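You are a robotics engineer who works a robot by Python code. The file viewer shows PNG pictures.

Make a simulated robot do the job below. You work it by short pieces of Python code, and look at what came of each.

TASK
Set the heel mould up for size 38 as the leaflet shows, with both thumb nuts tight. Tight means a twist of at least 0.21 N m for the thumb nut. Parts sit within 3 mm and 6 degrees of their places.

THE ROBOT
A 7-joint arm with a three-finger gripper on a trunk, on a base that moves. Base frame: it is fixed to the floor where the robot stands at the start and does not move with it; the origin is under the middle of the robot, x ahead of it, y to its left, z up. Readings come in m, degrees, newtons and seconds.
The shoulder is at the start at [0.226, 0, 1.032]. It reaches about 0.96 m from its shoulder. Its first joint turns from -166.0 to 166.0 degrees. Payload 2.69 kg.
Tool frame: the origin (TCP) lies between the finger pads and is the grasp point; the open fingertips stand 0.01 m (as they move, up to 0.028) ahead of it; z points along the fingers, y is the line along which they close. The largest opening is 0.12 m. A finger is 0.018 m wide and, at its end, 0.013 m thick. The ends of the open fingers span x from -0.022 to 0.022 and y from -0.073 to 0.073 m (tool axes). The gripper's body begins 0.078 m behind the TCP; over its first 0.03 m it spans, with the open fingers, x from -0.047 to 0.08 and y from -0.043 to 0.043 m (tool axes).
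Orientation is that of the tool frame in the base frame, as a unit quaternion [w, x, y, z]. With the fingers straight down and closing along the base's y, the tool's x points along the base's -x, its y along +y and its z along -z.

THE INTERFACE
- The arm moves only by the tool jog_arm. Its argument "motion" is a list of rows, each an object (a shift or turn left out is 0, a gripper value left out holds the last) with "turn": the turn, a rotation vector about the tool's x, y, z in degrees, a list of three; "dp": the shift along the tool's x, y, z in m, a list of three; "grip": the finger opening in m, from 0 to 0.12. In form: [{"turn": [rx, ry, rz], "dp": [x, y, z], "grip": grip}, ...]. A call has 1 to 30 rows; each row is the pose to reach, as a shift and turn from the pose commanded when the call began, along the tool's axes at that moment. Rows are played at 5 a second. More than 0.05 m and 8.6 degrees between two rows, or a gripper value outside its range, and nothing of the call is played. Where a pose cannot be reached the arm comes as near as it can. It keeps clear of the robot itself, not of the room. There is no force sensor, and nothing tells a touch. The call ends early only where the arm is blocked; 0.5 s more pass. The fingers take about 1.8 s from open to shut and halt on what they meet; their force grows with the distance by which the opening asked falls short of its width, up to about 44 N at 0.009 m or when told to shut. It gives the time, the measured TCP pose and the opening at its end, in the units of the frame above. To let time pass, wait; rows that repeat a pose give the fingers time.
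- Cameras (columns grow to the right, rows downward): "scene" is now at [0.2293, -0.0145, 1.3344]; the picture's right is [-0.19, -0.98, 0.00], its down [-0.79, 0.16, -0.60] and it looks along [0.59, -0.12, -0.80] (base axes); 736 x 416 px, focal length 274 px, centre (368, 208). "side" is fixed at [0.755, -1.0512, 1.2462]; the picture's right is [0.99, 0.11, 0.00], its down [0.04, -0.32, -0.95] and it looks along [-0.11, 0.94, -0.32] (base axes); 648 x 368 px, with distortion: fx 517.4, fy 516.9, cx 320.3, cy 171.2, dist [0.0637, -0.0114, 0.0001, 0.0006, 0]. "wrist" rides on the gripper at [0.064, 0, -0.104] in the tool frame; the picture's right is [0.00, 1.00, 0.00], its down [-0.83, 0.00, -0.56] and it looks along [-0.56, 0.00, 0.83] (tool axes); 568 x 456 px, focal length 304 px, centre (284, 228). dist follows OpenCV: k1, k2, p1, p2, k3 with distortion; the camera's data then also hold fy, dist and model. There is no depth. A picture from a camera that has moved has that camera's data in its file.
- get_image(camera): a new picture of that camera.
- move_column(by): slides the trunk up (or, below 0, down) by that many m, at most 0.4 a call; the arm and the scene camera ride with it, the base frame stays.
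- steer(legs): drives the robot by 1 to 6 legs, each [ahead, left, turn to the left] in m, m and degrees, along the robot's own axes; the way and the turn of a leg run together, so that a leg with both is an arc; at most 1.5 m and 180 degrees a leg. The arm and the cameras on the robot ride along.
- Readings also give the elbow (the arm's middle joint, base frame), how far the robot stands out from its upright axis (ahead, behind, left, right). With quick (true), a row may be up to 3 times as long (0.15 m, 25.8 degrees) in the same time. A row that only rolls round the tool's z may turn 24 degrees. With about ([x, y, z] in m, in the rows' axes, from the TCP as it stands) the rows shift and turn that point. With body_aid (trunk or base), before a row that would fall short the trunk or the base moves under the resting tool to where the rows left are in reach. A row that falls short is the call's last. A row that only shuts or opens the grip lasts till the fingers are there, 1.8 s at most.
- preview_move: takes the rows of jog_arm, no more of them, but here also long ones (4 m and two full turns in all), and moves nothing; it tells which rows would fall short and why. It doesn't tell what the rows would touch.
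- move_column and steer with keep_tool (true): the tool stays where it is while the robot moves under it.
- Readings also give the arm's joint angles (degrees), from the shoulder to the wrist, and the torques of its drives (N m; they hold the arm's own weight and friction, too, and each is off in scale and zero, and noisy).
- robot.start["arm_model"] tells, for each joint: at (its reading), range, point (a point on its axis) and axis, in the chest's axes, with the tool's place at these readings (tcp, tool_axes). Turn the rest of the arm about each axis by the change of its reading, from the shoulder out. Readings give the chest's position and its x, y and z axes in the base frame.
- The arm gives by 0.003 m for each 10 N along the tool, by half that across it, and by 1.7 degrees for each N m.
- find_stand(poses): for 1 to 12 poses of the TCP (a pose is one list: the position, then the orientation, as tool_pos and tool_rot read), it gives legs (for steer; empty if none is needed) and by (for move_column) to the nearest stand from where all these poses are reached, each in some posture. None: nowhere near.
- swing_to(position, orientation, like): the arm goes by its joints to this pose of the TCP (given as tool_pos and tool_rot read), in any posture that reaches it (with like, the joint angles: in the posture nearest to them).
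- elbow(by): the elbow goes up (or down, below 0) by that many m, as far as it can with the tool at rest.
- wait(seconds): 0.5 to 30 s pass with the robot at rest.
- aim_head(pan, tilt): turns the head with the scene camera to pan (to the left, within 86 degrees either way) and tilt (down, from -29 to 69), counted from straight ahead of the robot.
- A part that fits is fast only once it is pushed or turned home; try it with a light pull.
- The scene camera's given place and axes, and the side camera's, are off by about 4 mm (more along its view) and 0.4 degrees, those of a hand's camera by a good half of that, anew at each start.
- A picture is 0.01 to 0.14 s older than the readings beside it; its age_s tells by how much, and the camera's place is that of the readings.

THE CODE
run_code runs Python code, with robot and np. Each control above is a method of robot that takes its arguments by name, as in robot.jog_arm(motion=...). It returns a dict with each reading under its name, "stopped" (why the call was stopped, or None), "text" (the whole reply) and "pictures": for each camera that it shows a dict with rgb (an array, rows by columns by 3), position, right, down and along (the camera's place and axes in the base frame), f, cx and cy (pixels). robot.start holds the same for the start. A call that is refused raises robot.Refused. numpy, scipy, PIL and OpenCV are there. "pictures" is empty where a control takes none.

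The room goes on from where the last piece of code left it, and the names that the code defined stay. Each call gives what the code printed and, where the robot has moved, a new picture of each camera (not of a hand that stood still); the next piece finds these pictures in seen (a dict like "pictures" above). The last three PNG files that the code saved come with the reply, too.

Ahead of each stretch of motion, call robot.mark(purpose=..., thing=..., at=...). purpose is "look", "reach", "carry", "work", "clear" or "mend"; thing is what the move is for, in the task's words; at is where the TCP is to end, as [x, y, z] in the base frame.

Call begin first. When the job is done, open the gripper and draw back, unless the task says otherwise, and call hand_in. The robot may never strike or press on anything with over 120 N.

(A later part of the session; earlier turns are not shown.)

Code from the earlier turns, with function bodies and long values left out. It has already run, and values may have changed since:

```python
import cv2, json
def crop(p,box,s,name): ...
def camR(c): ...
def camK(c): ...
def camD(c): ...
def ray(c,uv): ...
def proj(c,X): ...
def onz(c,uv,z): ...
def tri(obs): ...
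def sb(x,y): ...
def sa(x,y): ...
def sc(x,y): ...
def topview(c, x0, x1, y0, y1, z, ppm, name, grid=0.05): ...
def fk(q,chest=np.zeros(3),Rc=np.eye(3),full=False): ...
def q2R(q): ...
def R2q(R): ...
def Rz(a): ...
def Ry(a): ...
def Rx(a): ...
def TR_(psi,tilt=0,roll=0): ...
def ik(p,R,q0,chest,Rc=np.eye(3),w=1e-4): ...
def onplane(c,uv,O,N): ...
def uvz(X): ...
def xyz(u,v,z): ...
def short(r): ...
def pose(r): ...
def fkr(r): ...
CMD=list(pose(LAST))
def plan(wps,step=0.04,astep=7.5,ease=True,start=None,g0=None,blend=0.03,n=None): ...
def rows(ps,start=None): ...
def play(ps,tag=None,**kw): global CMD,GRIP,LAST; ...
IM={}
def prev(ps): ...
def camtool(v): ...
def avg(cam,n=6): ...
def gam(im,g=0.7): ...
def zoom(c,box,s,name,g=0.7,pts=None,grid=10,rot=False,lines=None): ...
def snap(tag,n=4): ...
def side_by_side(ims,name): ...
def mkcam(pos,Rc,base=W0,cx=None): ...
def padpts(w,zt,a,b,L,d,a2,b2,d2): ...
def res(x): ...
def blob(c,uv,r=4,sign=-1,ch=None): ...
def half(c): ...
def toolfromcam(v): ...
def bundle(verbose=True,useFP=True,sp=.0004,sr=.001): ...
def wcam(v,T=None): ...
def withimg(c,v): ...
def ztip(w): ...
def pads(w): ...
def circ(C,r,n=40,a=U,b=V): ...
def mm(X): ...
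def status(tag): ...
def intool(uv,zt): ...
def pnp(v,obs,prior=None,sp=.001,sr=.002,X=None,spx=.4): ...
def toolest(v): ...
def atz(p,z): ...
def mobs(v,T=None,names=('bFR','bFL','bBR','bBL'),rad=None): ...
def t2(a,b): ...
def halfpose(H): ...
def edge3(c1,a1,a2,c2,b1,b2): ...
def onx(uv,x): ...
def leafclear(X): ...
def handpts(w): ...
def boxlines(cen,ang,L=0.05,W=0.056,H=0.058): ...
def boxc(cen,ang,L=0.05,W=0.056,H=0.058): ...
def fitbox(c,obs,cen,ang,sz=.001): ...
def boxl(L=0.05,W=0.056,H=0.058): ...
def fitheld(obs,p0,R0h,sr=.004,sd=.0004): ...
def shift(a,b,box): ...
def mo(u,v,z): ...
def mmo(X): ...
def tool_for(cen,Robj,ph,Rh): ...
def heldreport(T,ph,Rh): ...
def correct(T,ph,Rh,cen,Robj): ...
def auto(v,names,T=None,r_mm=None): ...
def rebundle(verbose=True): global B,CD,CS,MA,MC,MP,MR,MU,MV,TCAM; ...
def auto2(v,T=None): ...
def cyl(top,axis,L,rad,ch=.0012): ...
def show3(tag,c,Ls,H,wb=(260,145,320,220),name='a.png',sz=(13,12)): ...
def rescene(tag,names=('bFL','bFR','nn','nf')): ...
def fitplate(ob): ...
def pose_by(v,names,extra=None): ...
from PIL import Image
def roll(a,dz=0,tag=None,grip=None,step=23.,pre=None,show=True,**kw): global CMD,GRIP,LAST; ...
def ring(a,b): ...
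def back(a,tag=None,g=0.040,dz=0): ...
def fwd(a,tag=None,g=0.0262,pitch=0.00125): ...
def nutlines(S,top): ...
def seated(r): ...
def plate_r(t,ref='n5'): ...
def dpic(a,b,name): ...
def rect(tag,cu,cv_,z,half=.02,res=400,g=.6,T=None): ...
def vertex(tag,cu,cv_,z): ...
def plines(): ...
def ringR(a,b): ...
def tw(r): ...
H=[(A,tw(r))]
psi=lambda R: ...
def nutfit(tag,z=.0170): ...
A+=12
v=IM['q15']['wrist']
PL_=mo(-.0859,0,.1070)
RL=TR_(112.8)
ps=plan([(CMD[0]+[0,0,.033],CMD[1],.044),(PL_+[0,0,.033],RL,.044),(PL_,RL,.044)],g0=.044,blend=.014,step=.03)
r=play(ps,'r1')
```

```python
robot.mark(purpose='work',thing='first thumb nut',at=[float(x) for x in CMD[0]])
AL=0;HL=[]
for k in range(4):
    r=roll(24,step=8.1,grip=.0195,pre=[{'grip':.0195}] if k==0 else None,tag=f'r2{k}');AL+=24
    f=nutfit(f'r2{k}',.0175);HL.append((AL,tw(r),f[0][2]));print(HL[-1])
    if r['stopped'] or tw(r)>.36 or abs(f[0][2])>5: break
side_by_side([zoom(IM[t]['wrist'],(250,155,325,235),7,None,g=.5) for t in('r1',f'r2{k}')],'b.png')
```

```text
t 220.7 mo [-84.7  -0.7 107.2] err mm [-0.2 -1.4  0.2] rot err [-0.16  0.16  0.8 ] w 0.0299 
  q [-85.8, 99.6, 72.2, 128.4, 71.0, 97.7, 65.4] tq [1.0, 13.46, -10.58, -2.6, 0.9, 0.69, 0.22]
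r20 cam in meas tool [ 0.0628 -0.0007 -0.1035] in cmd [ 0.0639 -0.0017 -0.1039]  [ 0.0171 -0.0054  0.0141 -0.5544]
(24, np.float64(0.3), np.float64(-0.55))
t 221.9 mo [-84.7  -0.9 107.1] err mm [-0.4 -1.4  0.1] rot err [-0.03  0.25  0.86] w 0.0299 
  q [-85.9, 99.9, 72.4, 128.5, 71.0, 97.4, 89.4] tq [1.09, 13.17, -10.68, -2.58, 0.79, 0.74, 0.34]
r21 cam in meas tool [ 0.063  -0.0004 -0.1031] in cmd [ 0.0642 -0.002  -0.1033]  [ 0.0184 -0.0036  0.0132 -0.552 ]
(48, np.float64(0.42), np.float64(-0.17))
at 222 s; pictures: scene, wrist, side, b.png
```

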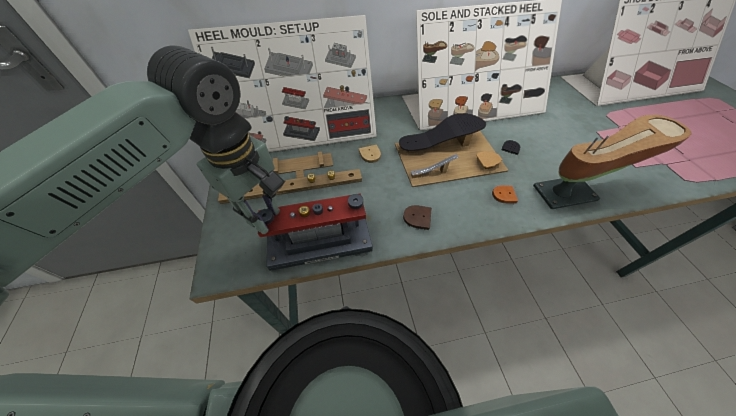

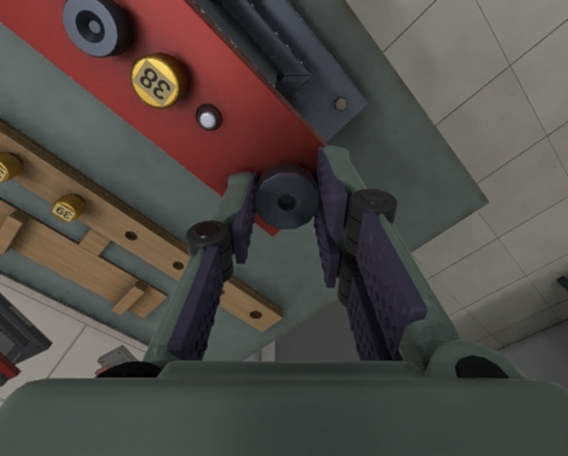

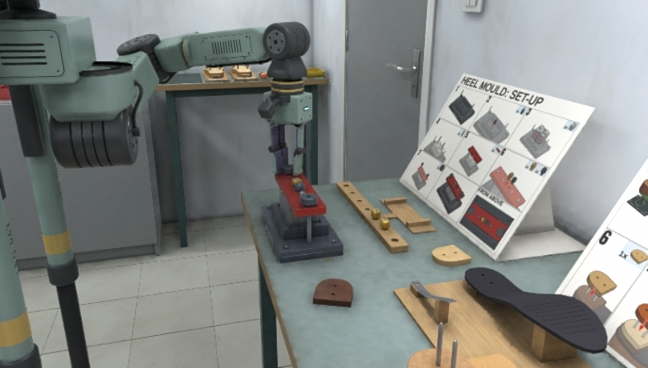

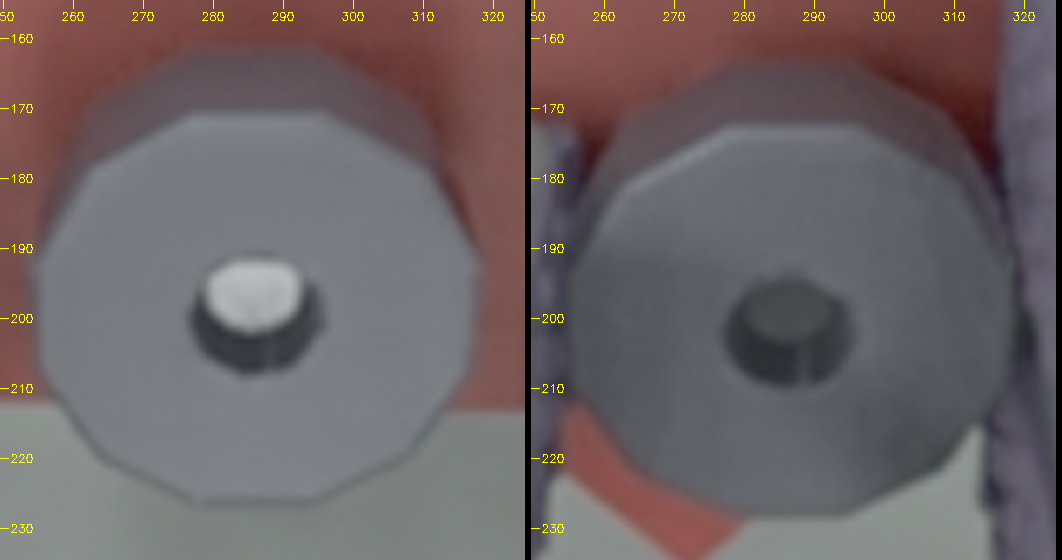

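```python
r=roll(12,step=4.1,tag='r3');AL+=12
f=nutfit('r3',.0175);HL.append((AL,tw(r),f[0][2]));print(HL)
side_by_side([zoom(IM[t]['wrist'],(250,155,325,235),7,None,g=.5) for t in('r21','r3')],'b.png')
side_by_side([zoom(IM[t]['side'],(270,160,335,225),10,None) for t in('r1','r3')],'a.png')
print('plate',plate_r('r3','r1'),plate_r('r3'))
```

```text
t 222.9 mo [-84.8  -1.  107.1] err mm [-0.5 -1.4  0.1] rot err [-0.1   0.21  0.95] w 0.0299 
  q [-85.4, 98.3, 71.7, 128.6, 71.8, 99.0, 100.8] tq [1.49, 13.65, -10.34, -2.69, 0.48, 0.91, 0.32]
r3 cam in meas tool [ 0.0621 -0.0006 -0.103 ] in cmd [ 0.0631 -0.0022 -0.1033]  [ 0.0203 -0.0021  0.013  -0.553 ]
[(24, np.float64(0.3), np.float64(-0.55)), (48, np.float64(0.42), np.float64(-0.17)), (60, np.float64(0.4), np.float64(0.86))]
plate (array([-0.05, -0.06], dtype=float32), 0.986) (array([-2.74,  3.21], dtype=float32), 0.284)
at 223 s; pictures: scene, wrist, side, b.png, a.png
```

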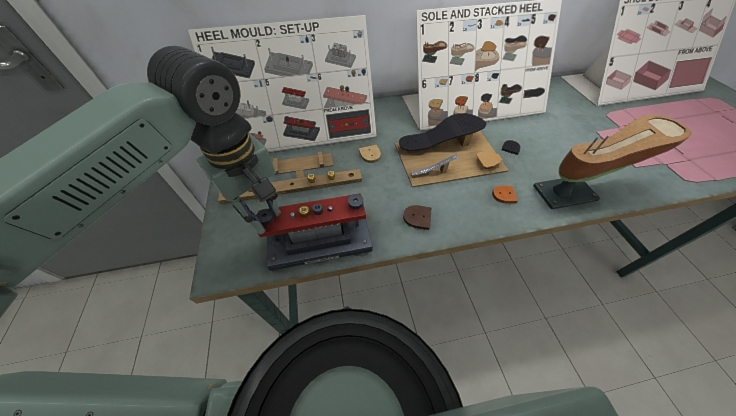

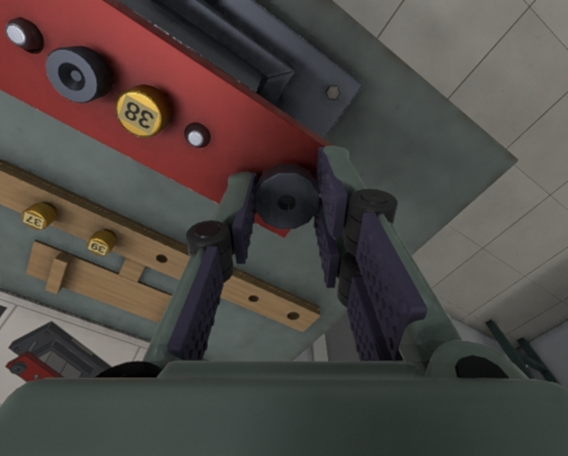

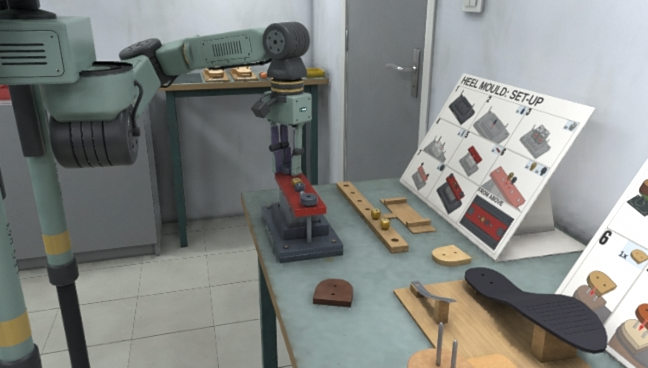

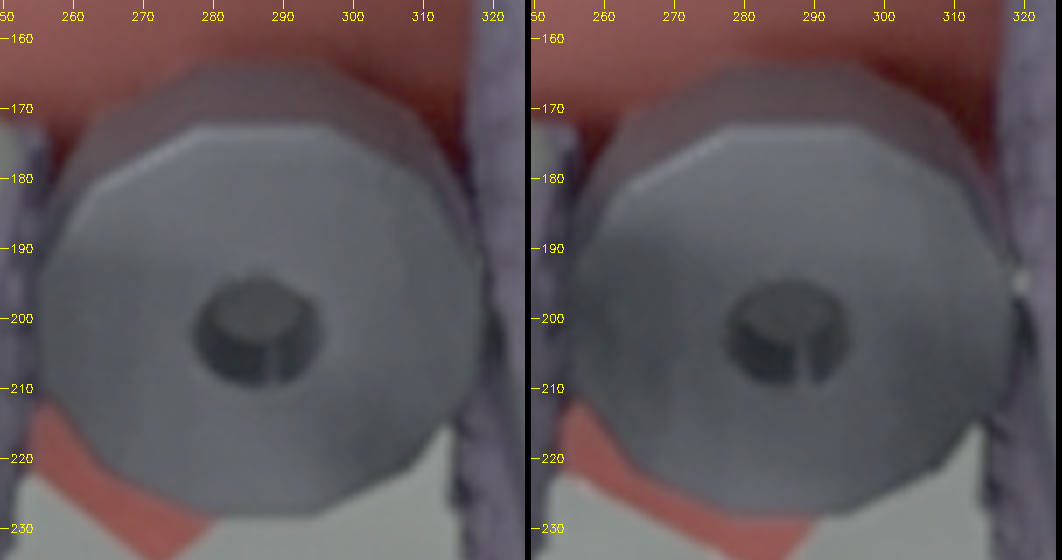

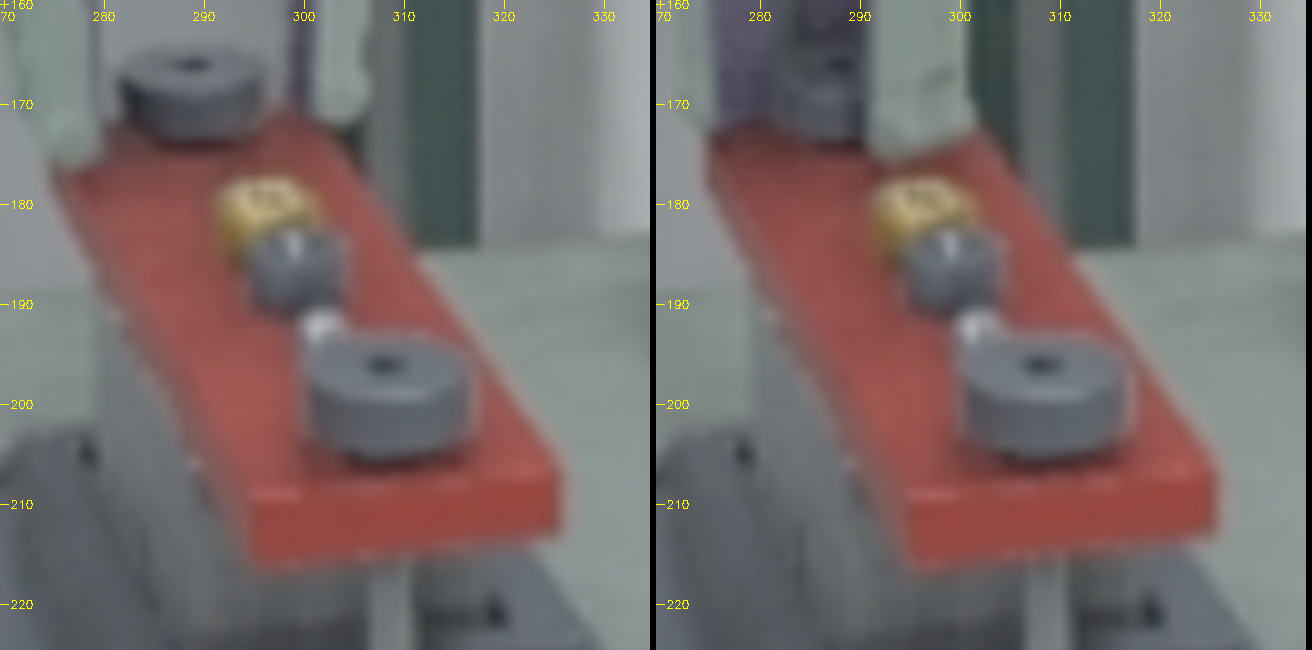

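```python
END=mo(-.115,-.03,.235)
ps=plan([(CMD[0]+[0,0,.045],CMD[1],.046),(END,CMD[1],.08)],g0=.046,blend=.02,step=.035)
for p,R,g in ps: print(mmo(p),round(g,3))
pv=prev(ps)
if 'every row is in reach' in pv['text']:
    robot.mark(purpose='clear',thing='first thumb nut',at=[float(x) for x in END])
    r=robot.jog_arm(motion=[{'grip':.046}]);GRIP=.046;LAST=r;print(r['width'])
    r=play(ps,'z1')
    Image.fromarray(gam(IM['z1']['wrist']['rgb'],.7)).resize((1136,912),Image.LANCZOS).save('w.png')
    zoom(IM['z1']['scene'],(180,20,400,300),4,'s.png')
    zoom(IM['z1']['side'],(245,150,365,270),8,'d.png')
```

```text
[-85.9  -0.  123.9] 0.046
[-88.1  -2.3 153.7] 0.047
[-96.3 -10.7 181.6] 0.058
[-105.9  -20.6  209. ] 0.069
[-112.1  -27.   226.8] 0.077
[-115.  -30.  235.] 0.08
6 every row is in reach
0.0456
t 225.4 pos [ 0.5332 -0.0398  1.0549] err mm [-1.4  0.9 -0.5] rot err [-0.1  -0.05  0.02] w 0.0801 
  q [-91.7, 108.3, 56.6, 119.4, 56.2, 107.6, 109.0] tq [2.06, 12.89, -9.07, -3.9, -0.08, 0.45, -0.14] chest z 1.0332
z1 cam in meas tool [ 0.0634 -0.0008 -0.1046] in cmd [ 0.0634  0.0009 -0.1042]  [ 0.0055  0.0015  0.0019 -0.5559]
at 225 s; pictures: scene, wrist, side, w.png, s.png, d.png
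```

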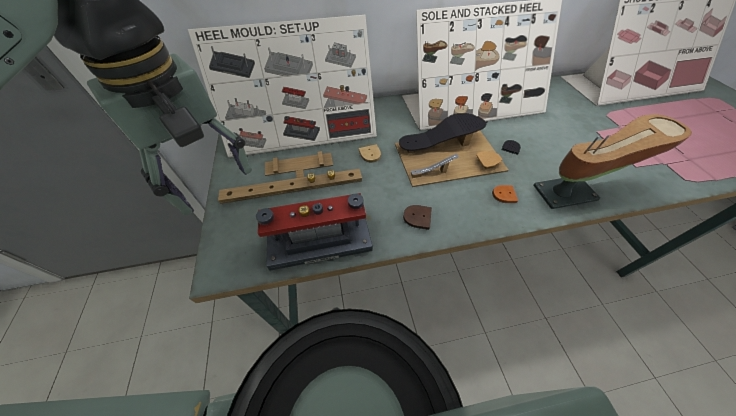

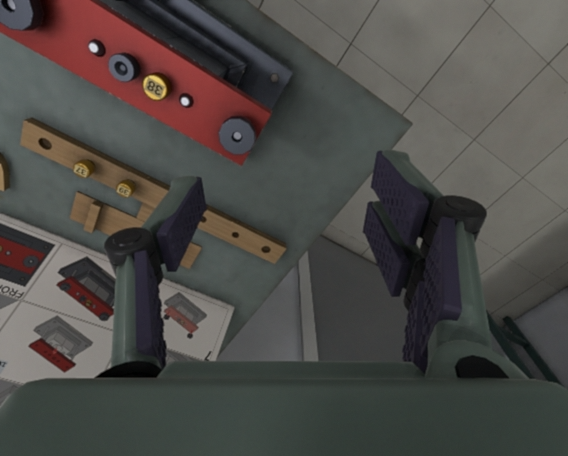

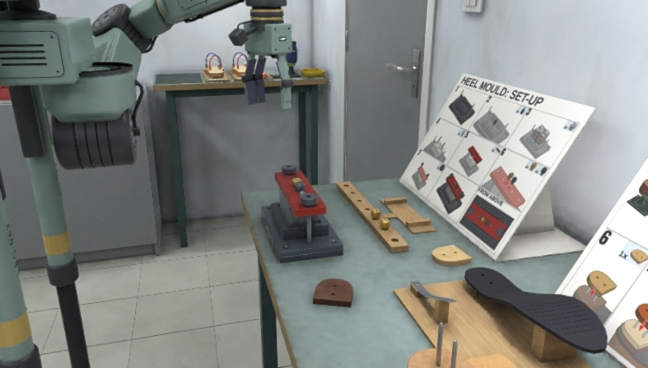

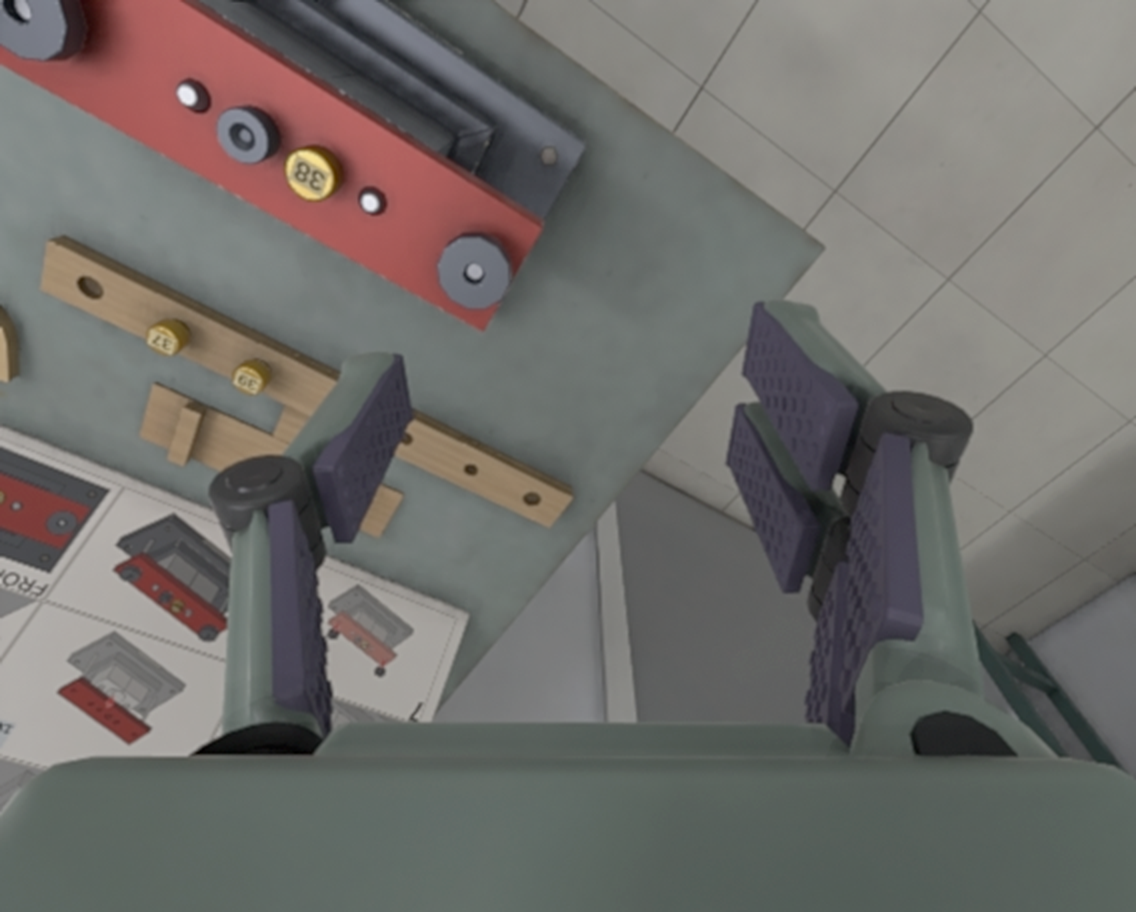

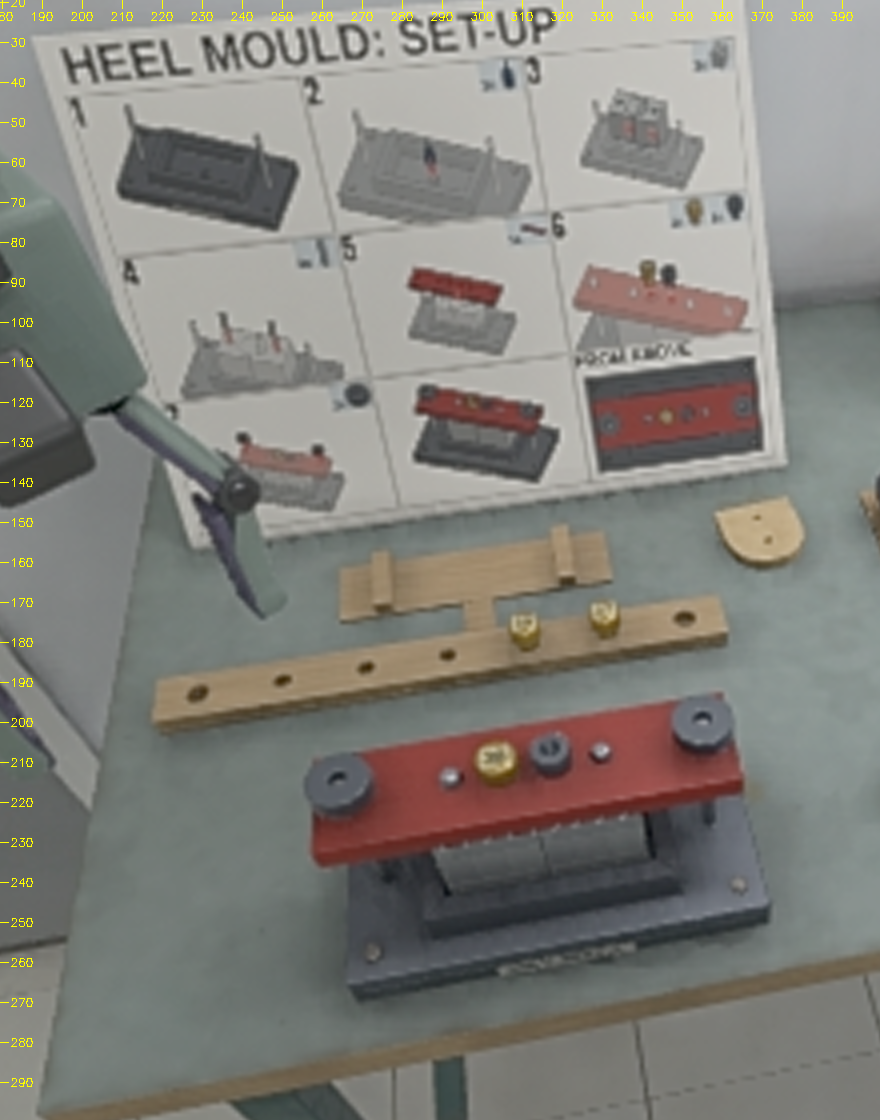

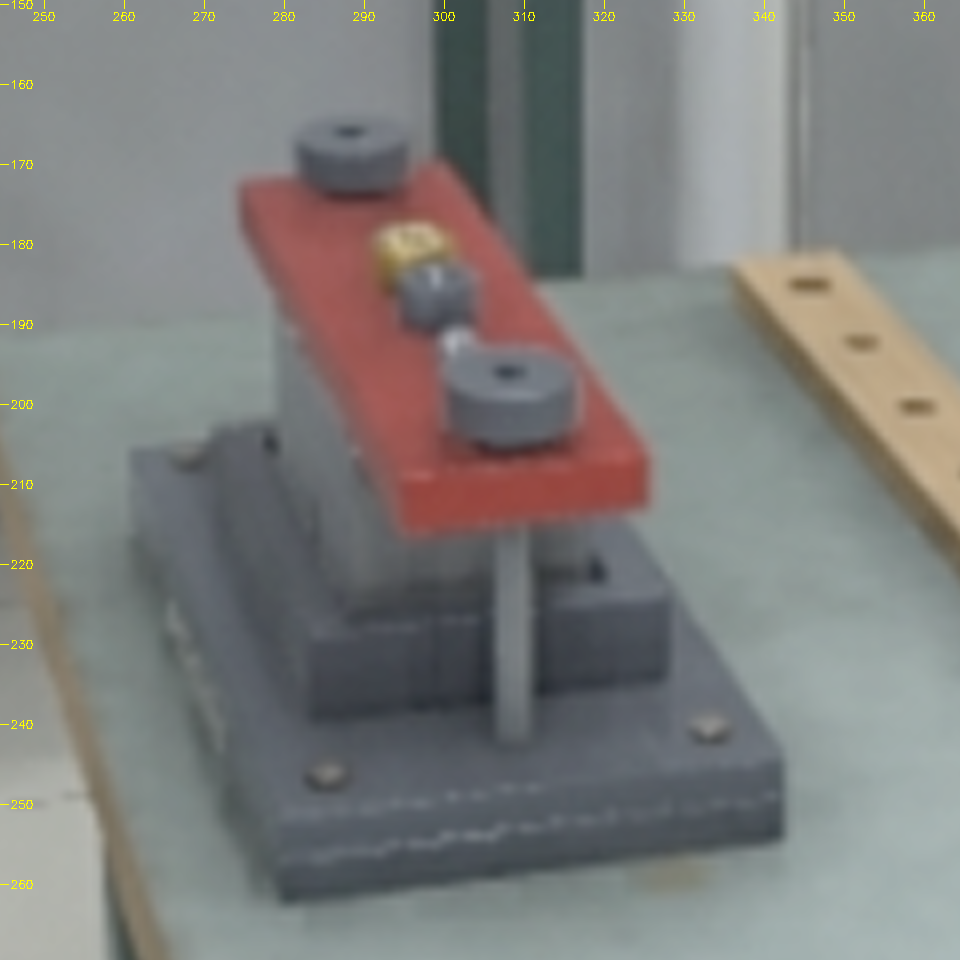

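```python
print('left',vertex('z1',-.0858,.0002,.0890),'expected',round((52.9-15+68.67)%30,1))
print('right',vertex('z1',.0859,.0002,.0892),'expected',round((75.2-15+68.67)%30,1))
v=IM['z1']['wrist'];c=wcam(v,toolest(v))
U,V=np.meshgrid(np.linspace(-.115,.115,1380),np.linspace(.04,-.04,480));o=mo(0,0,.087)
P=o+U.reshape(-1,1)*(mo(1,0,.087)-o)+V.reshape(-1,1)*(mo(0,1,.087)-o)
uv=proj(c,P).astype(np.float32).reshape(480,1380,2)
Image.fromarray(cv2.remap(gam(v['rgb'],.7),uv[...,0],uv[...,1],cv2.INTER_CUBIC)).save('a.png')
for nm,b in dict(plate=(294,209,327,220),plugs=(290,176,306,190),base=(270,230,345,265),rack=(335,180,410,255)).items(): print(nm,shift(IM['n5']['side'],IM['z1']['side'],b))
print('right nut r1->z1',shift(IM['r1']['side'],IM['z1']['side'],(299,191,318,206)))
side_by_side([robot.start['pictures']['side']['rgb'],IM['z1']['side']['rgb']],'b.png')
```

```text
left (array([  0.2,   8.3, -12.6, 146. ]), -1189) expected 16.6
right (array([ -2.8,   9.2,   7.4, 144.5]), -1010) expected 8.9
plate (array([-0.02,  0.18], dtype=float32), 0.947)
plugs (array([ 0.01, -0.12], dtype=float32), 0.978)
base (array([-0.1 ,  0.01], dtype=float32), 0.994)
rack (array([-0.03,  0.03], dtype=float32), 0.998)
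right nut r1->z1 (array([ 0.01, -0.06], dtype=float32), 0.981)
at 225 s; pictures: a.png, b.png
```

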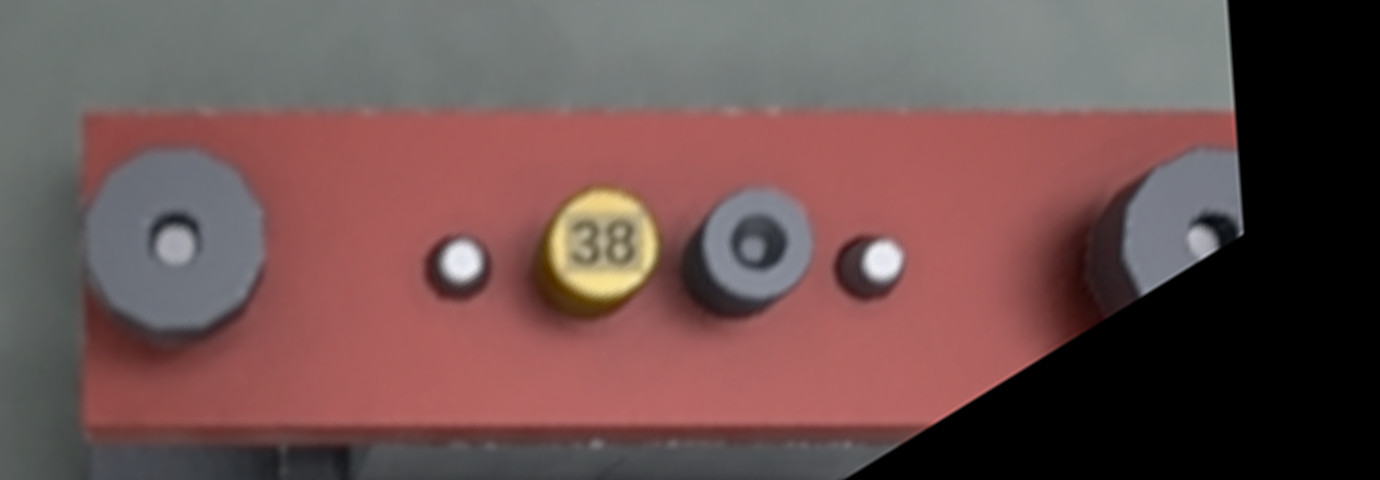

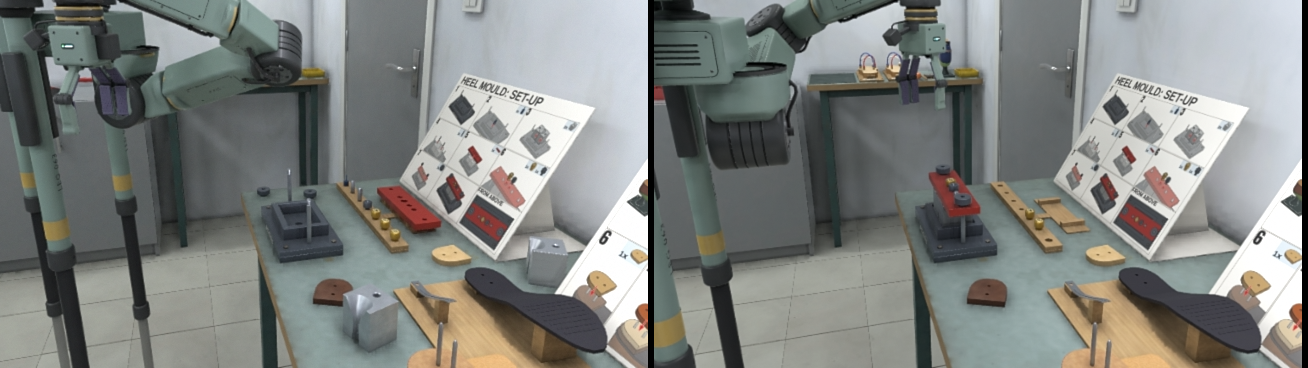

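Request:
hand_in()

```text
Handed in.
```

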